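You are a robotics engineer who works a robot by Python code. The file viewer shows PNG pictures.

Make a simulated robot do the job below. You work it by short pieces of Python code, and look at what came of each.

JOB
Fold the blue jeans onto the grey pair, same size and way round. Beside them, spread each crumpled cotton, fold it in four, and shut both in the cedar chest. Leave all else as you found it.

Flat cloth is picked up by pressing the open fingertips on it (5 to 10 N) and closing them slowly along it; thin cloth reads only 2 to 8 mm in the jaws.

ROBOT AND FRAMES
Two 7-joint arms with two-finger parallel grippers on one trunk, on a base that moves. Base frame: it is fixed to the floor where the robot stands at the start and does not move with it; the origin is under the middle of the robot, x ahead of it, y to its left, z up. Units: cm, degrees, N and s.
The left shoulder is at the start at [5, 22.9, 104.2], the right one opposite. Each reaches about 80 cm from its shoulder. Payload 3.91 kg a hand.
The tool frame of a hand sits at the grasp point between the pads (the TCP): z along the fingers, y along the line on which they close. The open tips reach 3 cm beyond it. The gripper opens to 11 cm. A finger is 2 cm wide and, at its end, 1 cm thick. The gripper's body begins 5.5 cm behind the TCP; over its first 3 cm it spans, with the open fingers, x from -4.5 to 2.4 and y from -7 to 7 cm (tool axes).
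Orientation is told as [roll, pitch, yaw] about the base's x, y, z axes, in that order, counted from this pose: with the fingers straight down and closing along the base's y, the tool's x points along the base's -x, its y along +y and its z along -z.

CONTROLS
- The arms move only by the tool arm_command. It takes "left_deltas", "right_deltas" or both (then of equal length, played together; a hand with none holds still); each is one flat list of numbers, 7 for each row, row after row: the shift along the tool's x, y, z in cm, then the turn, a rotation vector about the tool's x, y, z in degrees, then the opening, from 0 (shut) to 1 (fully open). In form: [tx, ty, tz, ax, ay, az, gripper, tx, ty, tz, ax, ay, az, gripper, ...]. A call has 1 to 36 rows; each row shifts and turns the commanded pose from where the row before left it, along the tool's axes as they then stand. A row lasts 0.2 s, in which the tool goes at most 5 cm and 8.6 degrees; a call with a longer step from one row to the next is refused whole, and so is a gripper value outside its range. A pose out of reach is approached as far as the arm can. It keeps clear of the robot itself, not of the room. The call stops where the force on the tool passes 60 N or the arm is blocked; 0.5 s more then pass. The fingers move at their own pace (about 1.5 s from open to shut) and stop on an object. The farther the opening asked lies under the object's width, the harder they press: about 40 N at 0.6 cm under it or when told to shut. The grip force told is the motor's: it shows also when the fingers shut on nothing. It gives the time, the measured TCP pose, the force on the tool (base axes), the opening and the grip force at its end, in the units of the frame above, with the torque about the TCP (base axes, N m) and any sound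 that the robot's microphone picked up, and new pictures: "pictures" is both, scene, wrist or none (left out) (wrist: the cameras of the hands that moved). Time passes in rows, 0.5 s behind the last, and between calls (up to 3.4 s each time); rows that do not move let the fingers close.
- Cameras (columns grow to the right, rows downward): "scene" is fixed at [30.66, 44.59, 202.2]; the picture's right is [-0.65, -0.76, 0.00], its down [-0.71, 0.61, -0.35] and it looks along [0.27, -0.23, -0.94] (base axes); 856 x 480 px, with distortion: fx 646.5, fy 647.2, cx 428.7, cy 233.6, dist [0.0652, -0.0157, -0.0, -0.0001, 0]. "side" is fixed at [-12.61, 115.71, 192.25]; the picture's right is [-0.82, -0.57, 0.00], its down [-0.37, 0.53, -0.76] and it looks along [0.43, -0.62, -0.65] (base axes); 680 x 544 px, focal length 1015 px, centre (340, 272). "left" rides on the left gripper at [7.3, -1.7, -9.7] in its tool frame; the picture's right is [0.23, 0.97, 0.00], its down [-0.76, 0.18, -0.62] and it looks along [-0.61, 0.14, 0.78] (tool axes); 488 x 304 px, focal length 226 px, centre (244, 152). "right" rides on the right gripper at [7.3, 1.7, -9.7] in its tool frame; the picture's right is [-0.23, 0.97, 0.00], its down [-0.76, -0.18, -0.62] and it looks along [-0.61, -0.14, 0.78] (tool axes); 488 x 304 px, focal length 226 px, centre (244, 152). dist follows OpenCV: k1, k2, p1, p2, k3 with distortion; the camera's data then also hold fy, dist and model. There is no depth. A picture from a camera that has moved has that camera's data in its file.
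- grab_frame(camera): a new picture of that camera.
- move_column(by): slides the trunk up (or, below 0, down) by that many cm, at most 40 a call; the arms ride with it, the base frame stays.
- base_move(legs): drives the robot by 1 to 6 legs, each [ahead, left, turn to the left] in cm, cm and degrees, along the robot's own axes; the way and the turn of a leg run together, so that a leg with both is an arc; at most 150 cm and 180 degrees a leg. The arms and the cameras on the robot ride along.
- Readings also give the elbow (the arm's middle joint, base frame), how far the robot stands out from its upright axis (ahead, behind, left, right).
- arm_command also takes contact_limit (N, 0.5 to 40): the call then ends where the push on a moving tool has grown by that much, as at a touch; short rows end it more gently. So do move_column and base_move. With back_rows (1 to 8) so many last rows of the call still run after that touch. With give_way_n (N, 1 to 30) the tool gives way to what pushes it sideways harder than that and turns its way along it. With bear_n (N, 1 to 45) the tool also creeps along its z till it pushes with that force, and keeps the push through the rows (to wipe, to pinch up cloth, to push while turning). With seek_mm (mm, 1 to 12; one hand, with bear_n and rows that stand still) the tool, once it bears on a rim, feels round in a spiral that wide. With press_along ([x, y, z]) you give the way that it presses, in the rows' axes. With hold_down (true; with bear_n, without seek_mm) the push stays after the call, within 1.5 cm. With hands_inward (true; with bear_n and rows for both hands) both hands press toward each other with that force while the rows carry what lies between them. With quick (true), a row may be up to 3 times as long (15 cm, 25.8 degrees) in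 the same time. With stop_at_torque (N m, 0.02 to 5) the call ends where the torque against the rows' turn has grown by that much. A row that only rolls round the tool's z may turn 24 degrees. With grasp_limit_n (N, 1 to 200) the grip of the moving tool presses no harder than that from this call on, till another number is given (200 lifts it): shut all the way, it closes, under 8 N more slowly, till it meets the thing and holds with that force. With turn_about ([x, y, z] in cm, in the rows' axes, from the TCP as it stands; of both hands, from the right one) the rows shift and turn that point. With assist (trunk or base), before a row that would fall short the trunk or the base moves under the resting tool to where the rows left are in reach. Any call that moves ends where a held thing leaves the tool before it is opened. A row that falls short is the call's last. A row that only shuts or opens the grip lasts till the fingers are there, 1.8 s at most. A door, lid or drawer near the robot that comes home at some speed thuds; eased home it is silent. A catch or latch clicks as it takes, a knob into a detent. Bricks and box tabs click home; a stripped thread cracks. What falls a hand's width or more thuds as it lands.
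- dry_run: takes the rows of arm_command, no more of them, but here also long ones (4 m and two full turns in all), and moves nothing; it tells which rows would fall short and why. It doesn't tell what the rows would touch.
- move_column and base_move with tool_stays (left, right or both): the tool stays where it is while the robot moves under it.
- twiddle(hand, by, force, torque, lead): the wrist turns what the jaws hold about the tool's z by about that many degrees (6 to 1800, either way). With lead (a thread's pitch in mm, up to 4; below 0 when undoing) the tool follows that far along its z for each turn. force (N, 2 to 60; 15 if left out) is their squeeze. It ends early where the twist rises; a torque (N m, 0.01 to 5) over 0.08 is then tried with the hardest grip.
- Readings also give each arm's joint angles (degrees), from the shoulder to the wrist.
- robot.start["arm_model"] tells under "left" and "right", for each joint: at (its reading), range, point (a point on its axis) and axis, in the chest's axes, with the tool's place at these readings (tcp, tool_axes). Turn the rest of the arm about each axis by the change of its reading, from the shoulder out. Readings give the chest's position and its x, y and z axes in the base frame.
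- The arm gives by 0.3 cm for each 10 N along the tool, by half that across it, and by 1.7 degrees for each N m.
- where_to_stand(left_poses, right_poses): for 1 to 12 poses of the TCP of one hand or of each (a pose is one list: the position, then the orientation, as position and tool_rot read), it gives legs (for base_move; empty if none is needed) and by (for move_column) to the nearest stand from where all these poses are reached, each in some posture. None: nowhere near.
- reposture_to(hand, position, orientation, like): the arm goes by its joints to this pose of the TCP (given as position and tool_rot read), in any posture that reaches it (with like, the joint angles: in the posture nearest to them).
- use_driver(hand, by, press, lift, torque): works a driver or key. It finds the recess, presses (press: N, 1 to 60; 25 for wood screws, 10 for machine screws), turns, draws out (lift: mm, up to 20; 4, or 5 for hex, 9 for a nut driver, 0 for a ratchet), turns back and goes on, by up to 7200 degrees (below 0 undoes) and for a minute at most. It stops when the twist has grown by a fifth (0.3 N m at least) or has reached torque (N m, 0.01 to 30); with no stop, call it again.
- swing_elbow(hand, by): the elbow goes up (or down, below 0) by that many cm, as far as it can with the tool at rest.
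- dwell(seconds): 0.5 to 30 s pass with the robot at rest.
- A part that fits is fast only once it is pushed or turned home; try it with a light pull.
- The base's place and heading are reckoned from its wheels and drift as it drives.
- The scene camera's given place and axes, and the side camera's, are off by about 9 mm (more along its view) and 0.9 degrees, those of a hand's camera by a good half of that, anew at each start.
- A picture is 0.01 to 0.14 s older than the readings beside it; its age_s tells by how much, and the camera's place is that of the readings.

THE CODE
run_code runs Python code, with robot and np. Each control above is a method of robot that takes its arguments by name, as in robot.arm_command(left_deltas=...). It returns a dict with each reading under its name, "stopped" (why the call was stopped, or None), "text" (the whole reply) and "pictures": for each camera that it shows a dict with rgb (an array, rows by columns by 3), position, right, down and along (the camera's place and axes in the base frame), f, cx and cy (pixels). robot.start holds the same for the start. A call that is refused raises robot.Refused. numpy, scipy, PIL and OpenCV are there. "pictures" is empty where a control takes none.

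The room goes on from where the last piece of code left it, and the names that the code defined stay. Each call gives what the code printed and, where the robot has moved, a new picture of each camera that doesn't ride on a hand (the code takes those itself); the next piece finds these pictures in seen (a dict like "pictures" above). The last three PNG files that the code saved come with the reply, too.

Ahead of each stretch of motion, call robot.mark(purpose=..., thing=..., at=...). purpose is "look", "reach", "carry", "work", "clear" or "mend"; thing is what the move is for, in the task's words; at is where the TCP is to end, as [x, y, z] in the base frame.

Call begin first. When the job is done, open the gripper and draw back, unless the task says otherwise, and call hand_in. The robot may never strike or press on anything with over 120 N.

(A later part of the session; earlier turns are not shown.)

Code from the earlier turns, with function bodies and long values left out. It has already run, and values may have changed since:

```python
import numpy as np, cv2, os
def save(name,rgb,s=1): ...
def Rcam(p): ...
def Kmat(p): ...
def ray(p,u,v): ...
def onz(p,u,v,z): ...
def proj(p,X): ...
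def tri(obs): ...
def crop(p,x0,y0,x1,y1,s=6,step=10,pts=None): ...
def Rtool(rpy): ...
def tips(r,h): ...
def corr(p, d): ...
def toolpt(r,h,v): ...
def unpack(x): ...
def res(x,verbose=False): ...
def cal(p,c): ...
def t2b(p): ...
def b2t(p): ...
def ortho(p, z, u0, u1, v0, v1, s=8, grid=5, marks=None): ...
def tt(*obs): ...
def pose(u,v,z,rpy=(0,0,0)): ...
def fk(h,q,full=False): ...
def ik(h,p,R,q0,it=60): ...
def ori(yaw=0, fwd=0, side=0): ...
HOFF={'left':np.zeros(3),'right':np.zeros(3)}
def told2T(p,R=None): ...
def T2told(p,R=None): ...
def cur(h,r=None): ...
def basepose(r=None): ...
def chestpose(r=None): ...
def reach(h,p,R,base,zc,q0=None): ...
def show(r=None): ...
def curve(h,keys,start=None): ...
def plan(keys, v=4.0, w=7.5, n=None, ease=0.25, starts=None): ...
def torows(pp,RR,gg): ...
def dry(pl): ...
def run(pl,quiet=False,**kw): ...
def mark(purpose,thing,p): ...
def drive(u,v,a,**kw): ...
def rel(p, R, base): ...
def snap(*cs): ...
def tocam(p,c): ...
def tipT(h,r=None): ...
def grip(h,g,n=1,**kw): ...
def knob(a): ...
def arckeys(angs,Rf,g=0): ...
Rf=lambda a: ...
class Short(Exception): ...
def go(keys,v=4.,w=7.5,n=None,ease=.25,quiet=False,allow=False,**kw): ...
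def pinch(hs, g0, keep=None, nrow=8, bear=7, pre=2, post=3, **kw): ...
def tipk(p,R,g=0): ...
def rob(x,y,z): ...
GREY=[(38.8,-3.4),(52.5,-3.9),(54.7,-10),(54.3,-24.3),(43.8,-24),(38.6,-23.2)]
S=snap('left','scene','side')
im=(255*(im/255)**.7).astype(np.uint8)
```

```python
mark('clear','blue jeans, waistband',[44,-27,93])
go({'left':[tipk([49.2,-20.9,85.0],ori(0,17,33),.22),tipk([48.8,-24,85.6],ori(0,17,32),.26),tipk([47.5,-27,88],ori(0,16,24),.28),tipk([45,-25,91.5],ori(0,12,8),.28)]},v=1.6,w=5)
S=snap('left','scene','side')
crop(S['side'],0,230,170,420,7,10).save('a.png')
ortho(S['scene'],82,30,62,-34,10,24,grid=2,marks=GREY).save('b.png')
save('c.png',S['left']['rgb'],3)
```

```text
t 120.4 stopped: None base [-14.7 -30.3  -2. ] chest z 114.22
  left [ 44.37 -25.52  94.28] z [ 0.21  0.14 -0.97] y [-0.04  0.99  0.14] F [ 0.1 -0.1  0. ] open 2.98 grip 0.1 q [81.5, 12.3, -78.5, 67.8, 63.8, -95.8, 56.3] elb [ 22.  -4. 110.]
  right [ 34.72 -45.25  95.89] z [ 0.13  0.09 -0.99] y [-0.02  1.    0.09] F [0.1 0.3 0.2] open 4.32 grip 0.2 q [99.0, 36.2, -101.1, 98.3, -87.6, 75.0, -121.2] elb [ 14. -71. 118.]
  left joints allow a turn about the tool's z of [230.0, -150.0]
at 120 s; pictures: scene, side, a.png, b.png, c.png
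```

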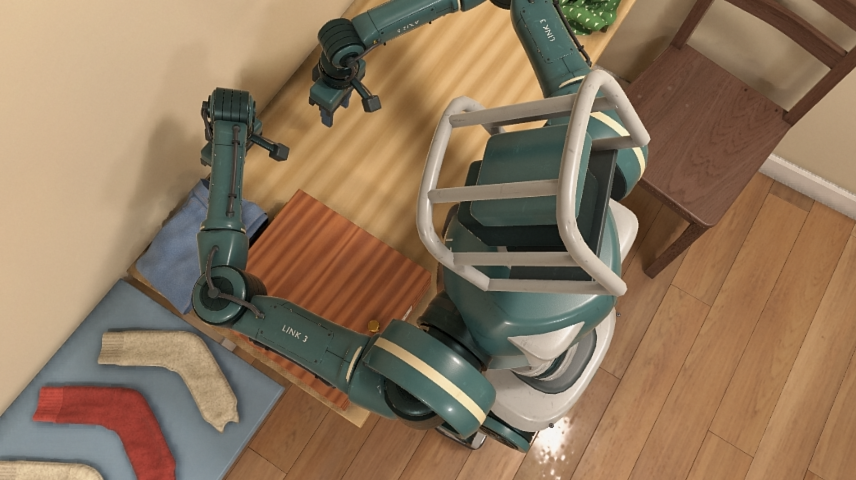

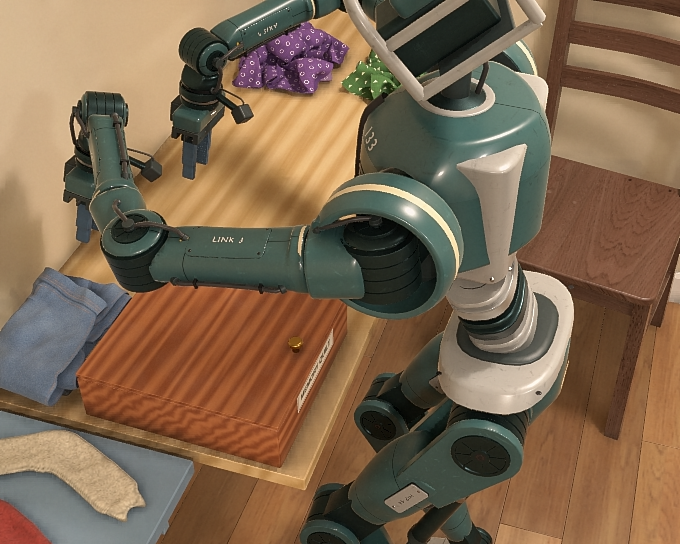

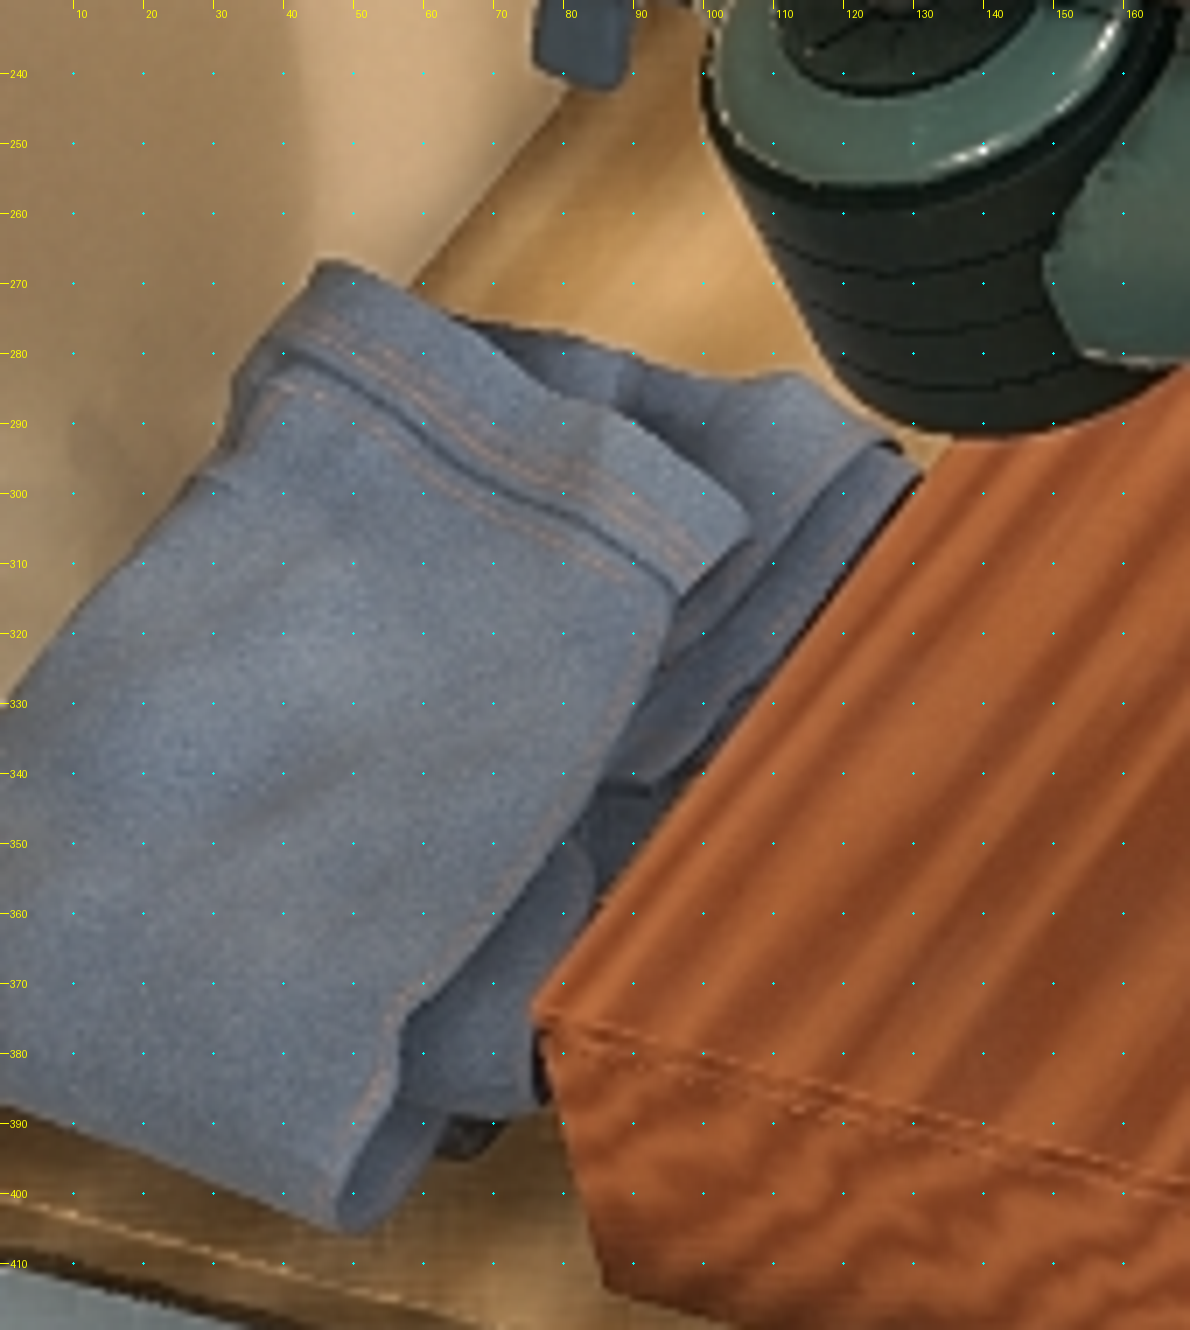

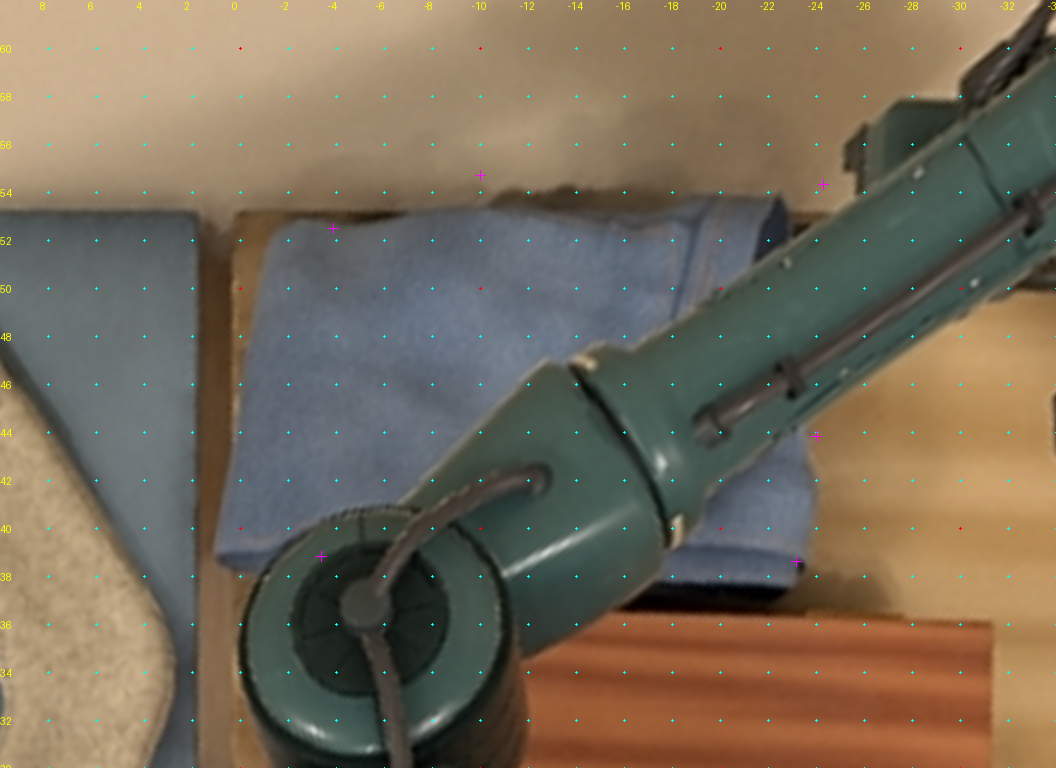

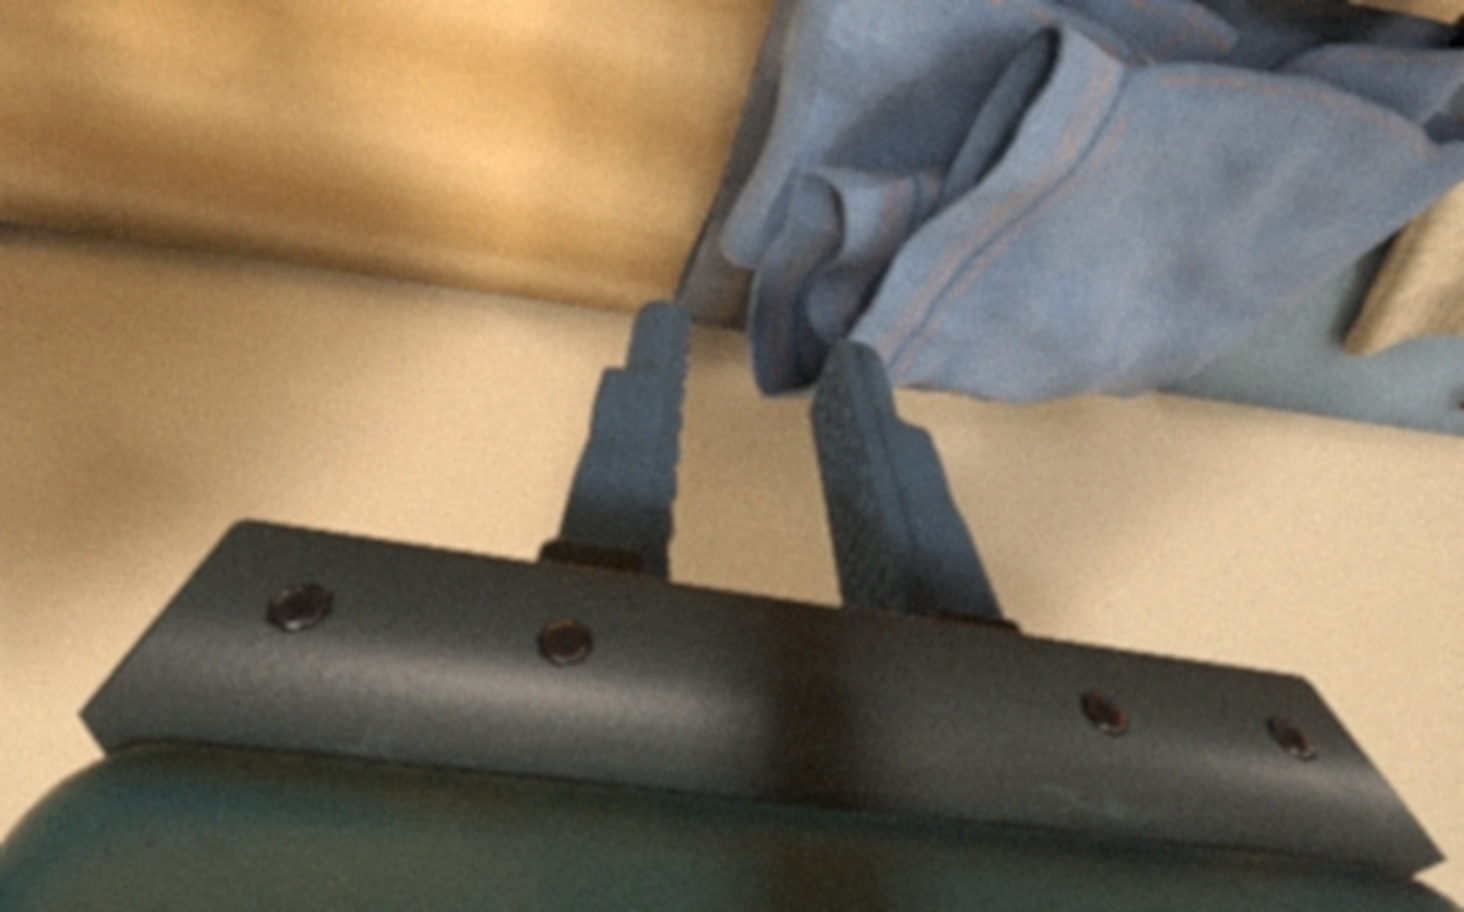

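```python
q=S['left']
print('near corner',tt((S['side'],106.5,306),(q,353,10)))
print('seam near',tt((S['side'],96,314.5),(q,375,21.5)))
print('mid edge',tt((S['side'],85,286.5),(q,318,64)))
print('inner waist tip',tt((S['side'],88,281),(q,272,57)))
print('far corner',tt((S['side'],47,267),(S['scene'],201.5,178.5)))
print('hip notch',tt((S['side'],57,373),(q,478,48)))
print('fold near',tt((S['side'],49,405),(S['scene'],181.5,313.5)))
print('cuff top',tt((S['side'],113,283),(q,262,15)))
ortho(q,84.5,32,58,-30,-4,36,grid=2).save('a.png')
ortho(S['side'],84.5,32,58,-30,-4,36,grid=2).save('b.png')
```

```text
near corner (array([ 39.4, -17.8,  83.8]), [0.15, 0.15])
seam near (array([ 39.8, -15.5,  83.8]), [0.0, 0.0])
mid edge (array([ 43.3, -19.1,  85.6]), [0.06, 0.06])
inner waist tip (array([ 44.7, -22.3,  83.6]), [0.23, 0.23])
far corner (array([ 51.9, -21.9,  85.2]), [0.02, 0.02])
hip notch (array([39.6, -3.1, 83.1]), [0.06, 0.06])
fold near (array([39.4,  1. , 80.6]), [0.21, 0.21])
cuff top (array([ 41.7, -24.1,  82.6]), [0.12, 0.12])
at 120 s; pictures: a.png, b.png
```

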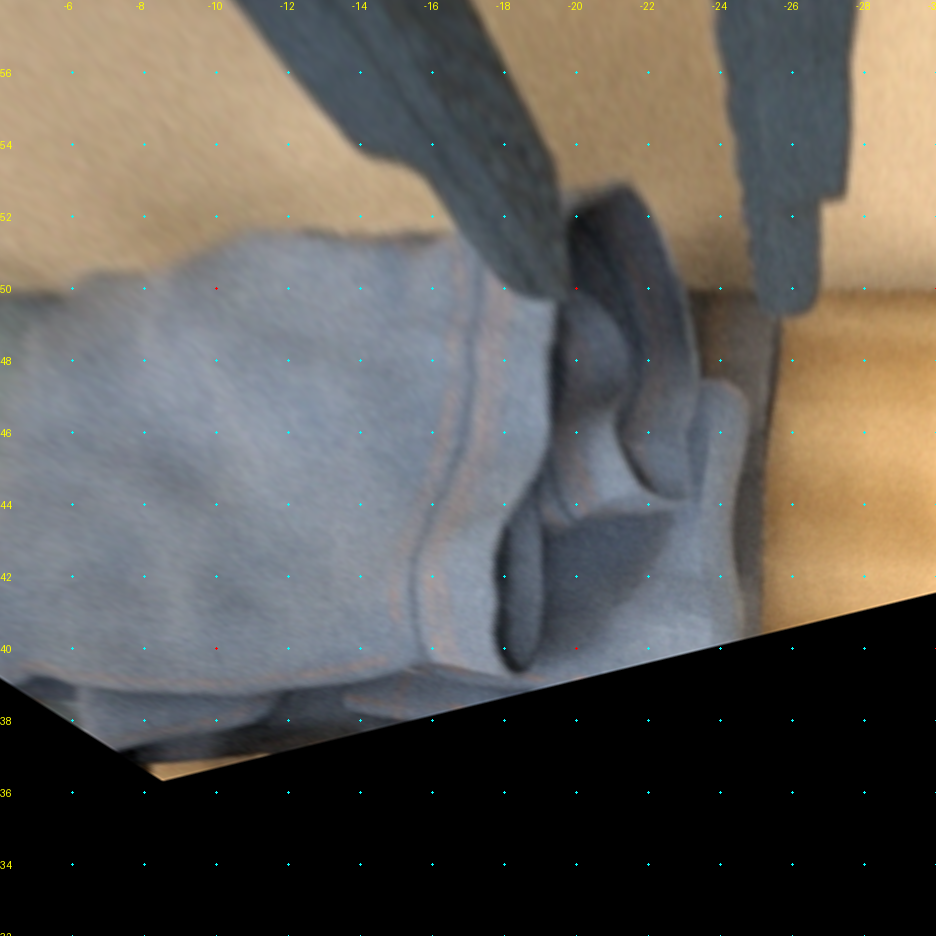

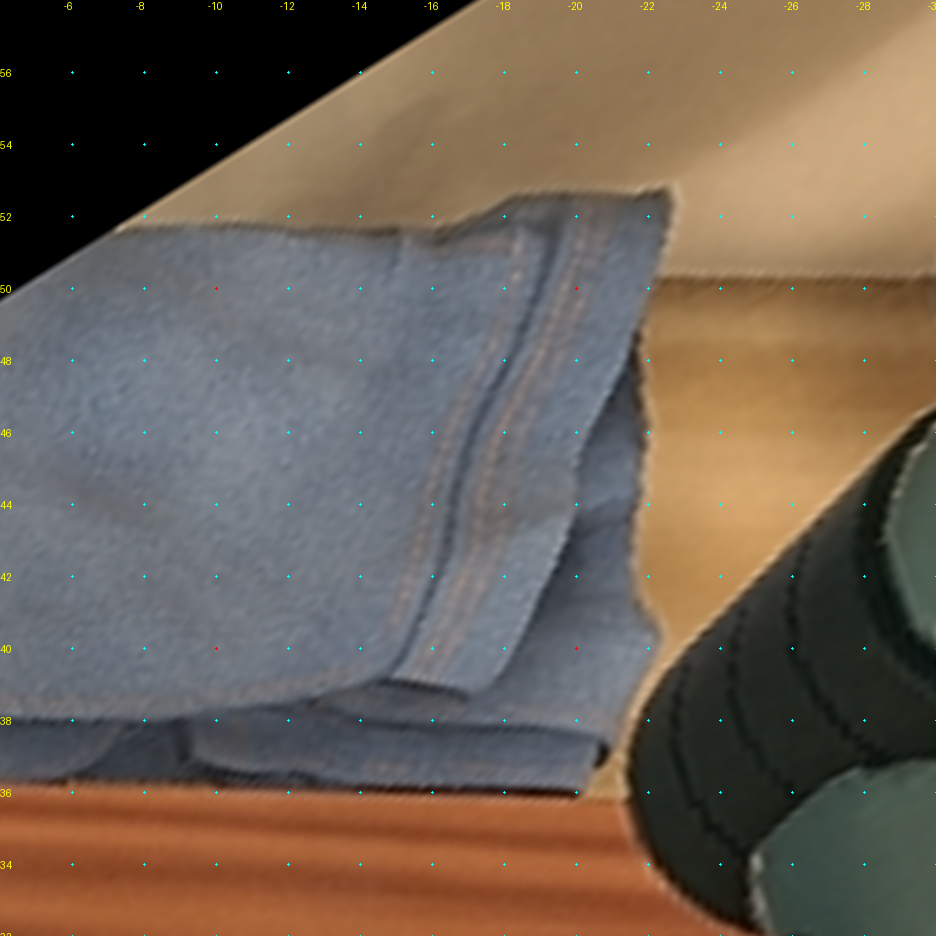

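```python
Rm=ori(0,6,45);g=.42
def lowk(pt,R,g,s=-1): return tipk(np.array(pt,float)-s*R[:,1]*g*5.5,R,g)   # pt = pad tip of finger s
mark('mend','blue jeans, top flap drawn square',[41.3,-18,86.4])
go({'left':[lowk([42,-24.5,87],ori(0,8,32),g),lowk([41.6,-21,83.4],Rm,g),lowk([41.6,-17.4,82.9],Rm,g)]},v=1.8,w=7)
S=snap('left','side')
crop(S['side'],0,200,170,420,6,10).save('a.png');save('c.png',S['left']['rgb'],3)
```

```text
t 123.0 stopped: None base [-14.7 -30.3  -2. ] chest z 114.16
  left [ 41.26 -17.95  86.63] z [ 0.08  0.71 -0.7 ] y [-0.07  0.71  0.7 ] F [-0.2 -0.2 -0.2] open 4.64 grip 0.0 q [78.2, 5.1, -98.3, 57.6, 55.7, -110.8, 56.6] elb [ 21.  -8. 107.]
  right [ 34.72 -45.26  95.9 ] z [ 0.13  0.09 -0.99] y [-0.02  1.    0.09] F [0.4 0.3 0.3] open 4.32 grip 0.0 q [99.1, 36.2, -101.0, 98.3, -87.5, 75.1, -121.2] elb [ 14. -71. 118.]
  left joints allow a turn about the tool's z of [230.0, -120.0]
at 123 s; pictures: scene, side, a.png, c.png
```

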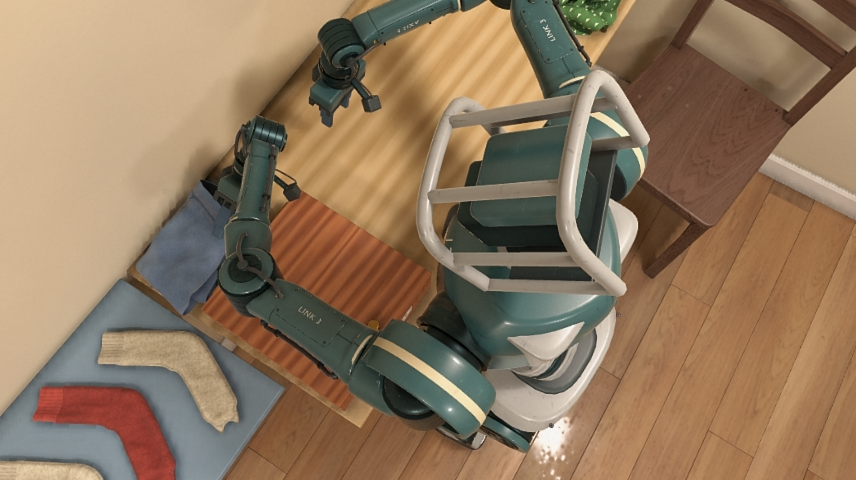

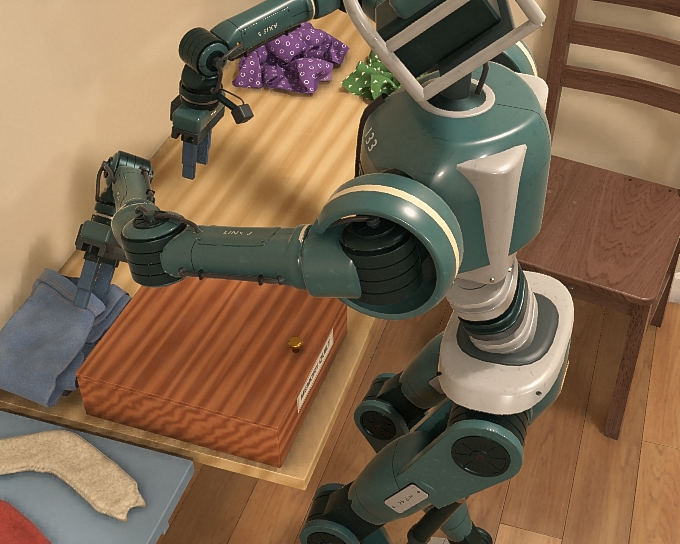

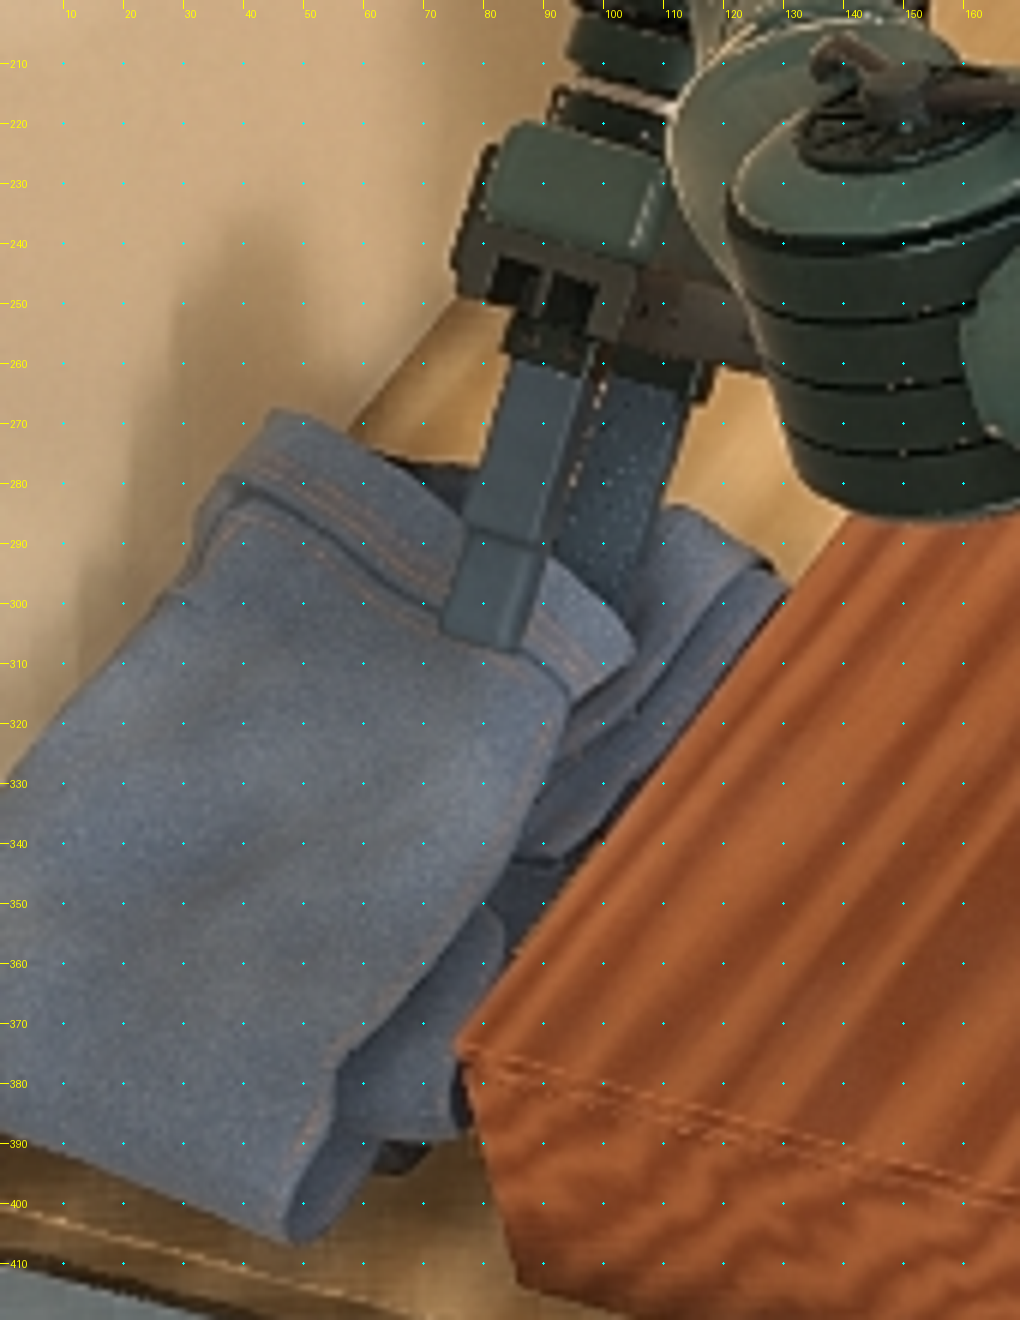

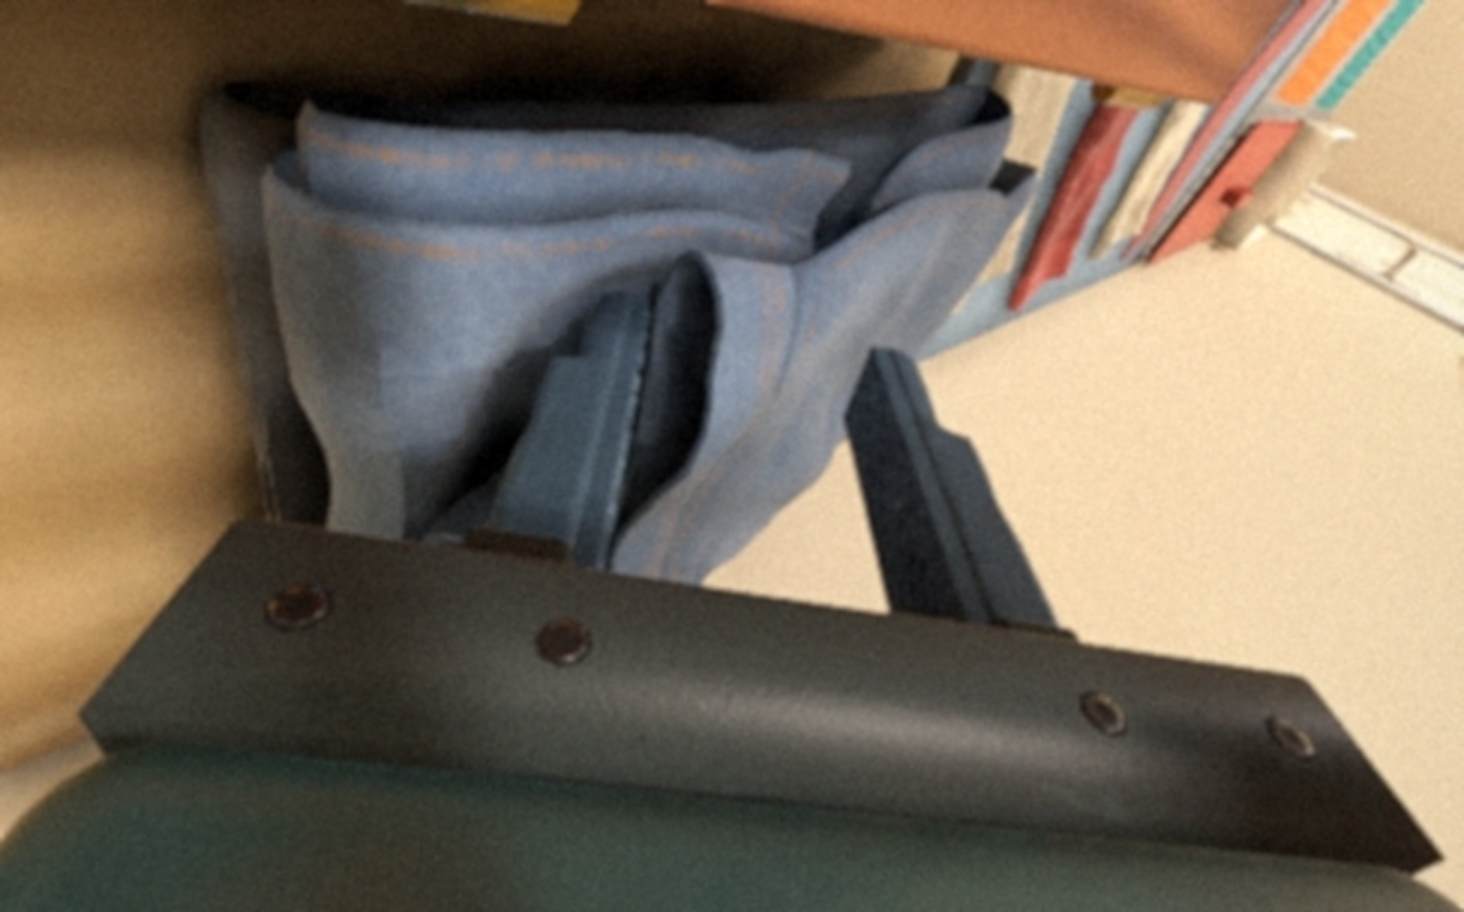

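```python
go({'left':[lowk([41.6,-16.9,83.1],Rm,.2),lowk([41.6,-16.8,83.3],Rm,0)]},v=.5,n=6,ease=0)
r=grip('left',0,2)
S=snap('left');save('a.png',S['left']['rgb'],2)
assert r['left_opening']>.15
go({'left':[tipk([42.2,-19,84.6],ori(0,8,45)),tipk([44.0,-23.2,84.6],ori(0,8,45))]},v=1.2)
S=snap('left','side','scene')
crop(S['side'],0,200,170,420,6,10).save('c.png')
ortho(S['scene'],82,30,62,-34,10,24,grid=2,marks=GREY).save('b.png')
```

```text
t 124.7 stopped: None base [-14.7 -30.3  -2. ] chest z 114.16
  left [ 41.37 -18.88  85.43] z [ 0.07  0.71 -0.7 ] y [-0.07  0.71  0.7 ] F [-0.2  0.5  0.4] open 0.22 grip 40.0 q [76.8, 2.3, -98.6, 53.1, 55.1, -109.7, 56.1] elb [ 21.  -9. 107.]
  right [ 34.72 -45.26  95.89] z [ 0.13  0.09 -0.99] y [-0.02  1.    0.09] F [0.3 0.3 0.2] open 4.32 grip 0.1 q [99.1, 36.2, -101.0, 98.3, -87.5, 75.1, -121.2] elb [ 14. -71. 118.]
  left joints allow a turn about the tool's z of [230.0, -120.0]
t 125.1 stopped: None base [-14.7 -30.3  -2. ] chest z 114.16
  left [ 41.37 -18.88  85.44] z [ 0.07  0.71 -0.7 ] y [-0.07  0.71  0.7 ] F [-0.   0.6  0.3] open 0.22 grip 40.3 q [76.8, 2.3, -98.6, 53.1, 55.1, -109.7, 56.1] elb [ 21.  -9. 107.]
  right [ 34.72 -45.25  95.89] z [ 0.13  0.09 -0.99] y [-0.02  1.    0.09] F [0.4 0.4 0.2] open 4.32 grip 0.0 q [99.1, 36.2, -101.0, 98.3, -87.5, 75.1, -121.2] elb [ 14. -71. 118.]
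  left_mean force [-0.29, 0.58, 0.25]
  right_mean force [0.26, 0.5, 0.23]
  left joints allow a turn about the tool's z of [230.0, -120.0]
t 127.2 stopped: None base [-14.7 -30.3  -2. ] chest z 114.16
  left [ 43.72 -25.33  86.69] z [ 0.1   0.71 -0.7 ] y [-0.1  0.7  0.7] F [-0.3  0.6 -0.4] open 0.22 grip 40.0 q [76.3, -18.2, -98.7, 21.1, 52.1, -103.5, 46.1] elb [ 18. -20. 107.]
  right [ 34.72 -45.25  95.89] z [ 0.13  0.09 -0.99] y [-0.02  1.    0.09] F [0.5 0.4 0.2] open 4.32 grip 0.0 q [99.1, 36.2, -101.0, 98.3, -87.5, 75.1, -121.2] elb [ 14. -71. 118.]
  left joints allow a turn about the tool's z of [220.0, -130.0]
at 127 s; pictures: scene, side, a.png, c.png, b.png
```

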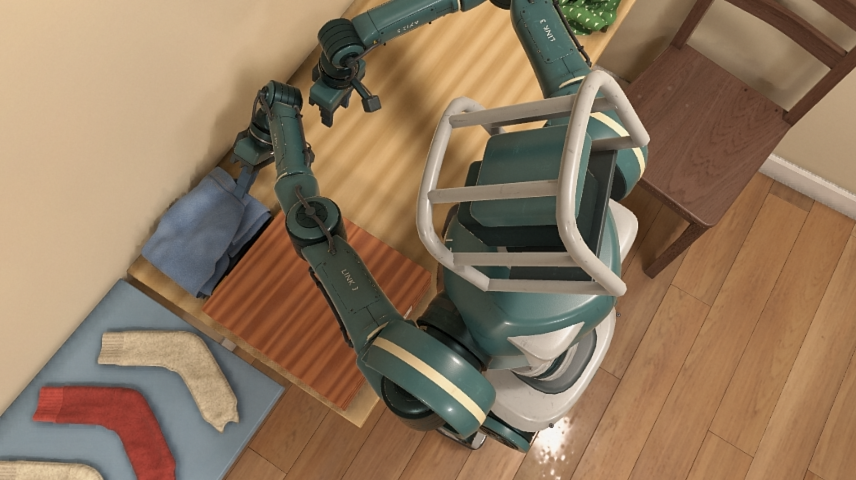

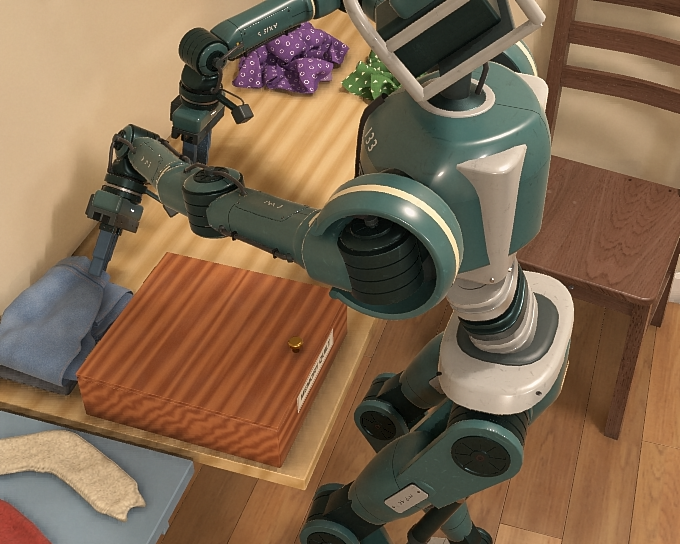

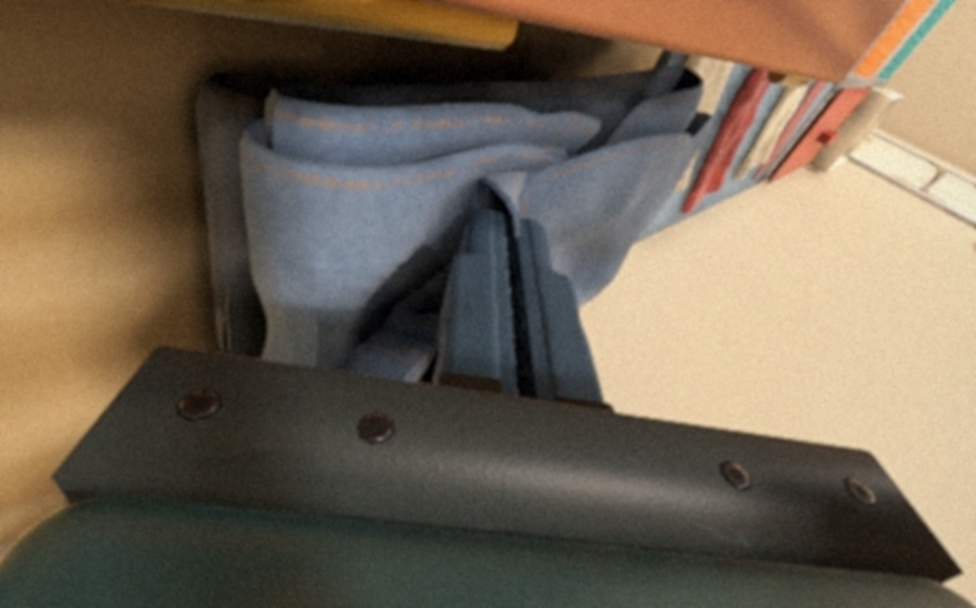

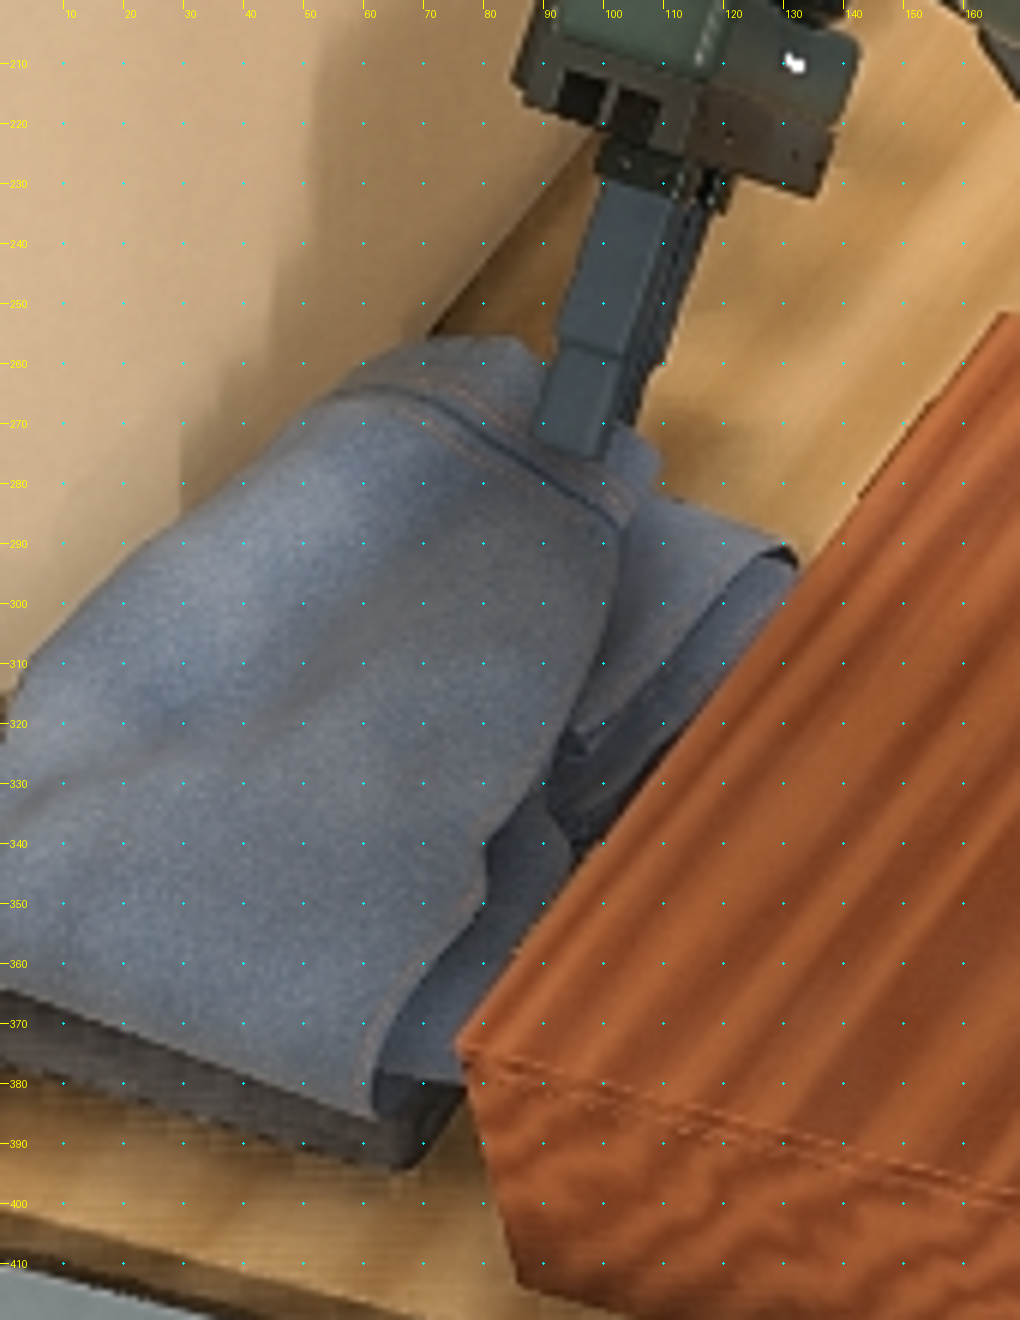

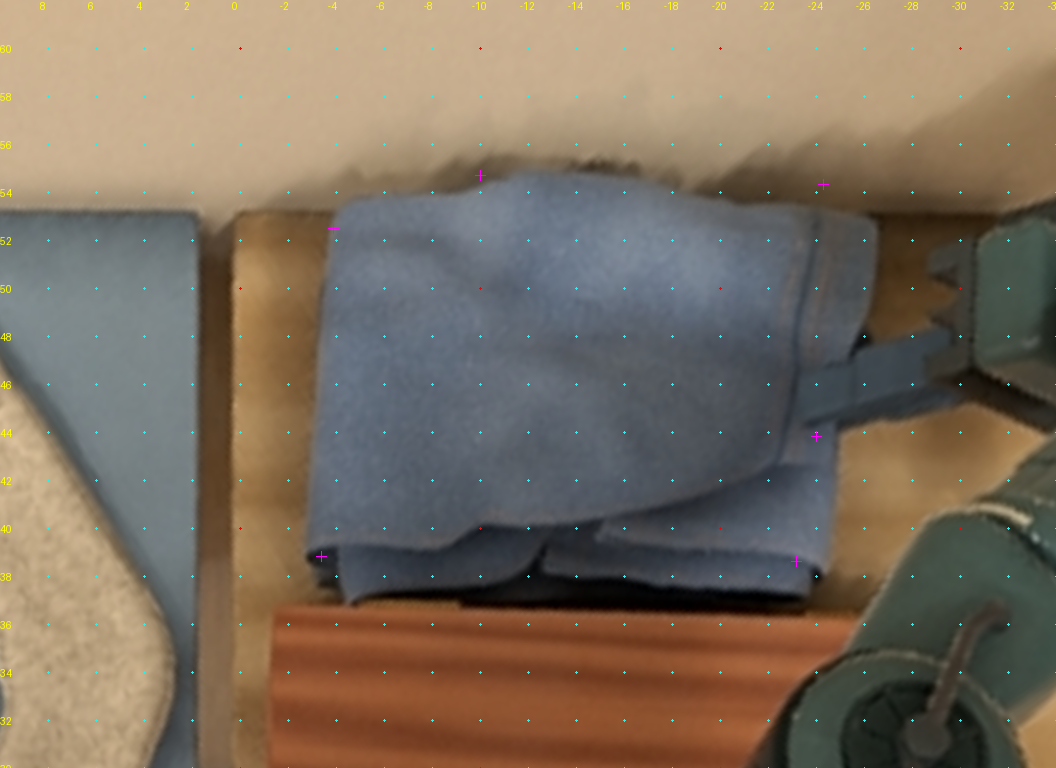

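```python
go({'left':[tipk([44.0,-22.3,84.3],ori(0,8,45))]},v=.6)
mark('clear','blue jeans, waistband',[33,-22,95])
go({'left':[tipk([44.0,-22.4,84.6],ori(0,8,44),.17),tipk([43.2,-25.3,86],ori(0,8,36),.2),tipk([41,-26,89.5],ori(0,7,20),.25),tipk([35,-20,93],ori(0,4,3),.3)]},v=1.8,w=6)
S=snap('left','side','scene')
crop(S['side'],0,200,170,420,6,10).save('c.png')
ortho(S['scene'],83,30,62,-34,10,24,grid=2,marks=GREY).save('b.png')
save('a.png',S['left']['rgb'],3)
```

```text
t 128.2 stopped: None base [-14.7 -30.3  -2. ] chest z 114.16
  left [ 43.71 -24.43  86.4 ] z [ 0.1  0.7 -0.7] y [-0.1   0.71  0.7 ] F [-0.2  0.1  0.1] open 0.22 grip 39.9 q [76.5, -14.2, -98.1, 27.7, 52.2, -104.5, 48.6] elb [ 19. -18. 107.]
  right [ 34.72 -45.25  95.89] z [ 0.13  0.09 -0.99] y [-0.02  1.    0.09] F [0.4 0.5 0.1] open 4.32 grip 0.1 q [99.1, 36.2, -101.0, 98.3, -87.5, 75.1, -121.2] elb [ 14. -71. 118.]
  left joints allow a turn about the tool's z of [220.0, -130.0]
t 131.6 stopped: None base [-14.7 -30.3  -2. ] chest z 114.17
  left [ 34.77 -20.16  95.99] z [ 0.07  0.06 -1.  ] y [-0.    1.    0.06] F [ 0.1 -0.1  0. ] open 3.36 grip 0.0 q [80.2, 30.2, -75.7, 95.6, 77.4, -101.5, 65.1] elb [ 19.   5. 110.]
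  right [ 34.72 -45.26  95.89] z [ 0.13  0.09 -0.99] y [-0.02  1.    0.09] F [0.2 0.  0. ] open 4.32 grip 0.1 q [99.1, 36.2, -101.1, 98.3, -87.5, 75.1, -121.2] elb [ 14. -71. 118.]
  left joints allow a turn about the tool's z of [230.0, -110.0]
at 132 s; pictures: scene, side, c.png, b.png, a.png
```

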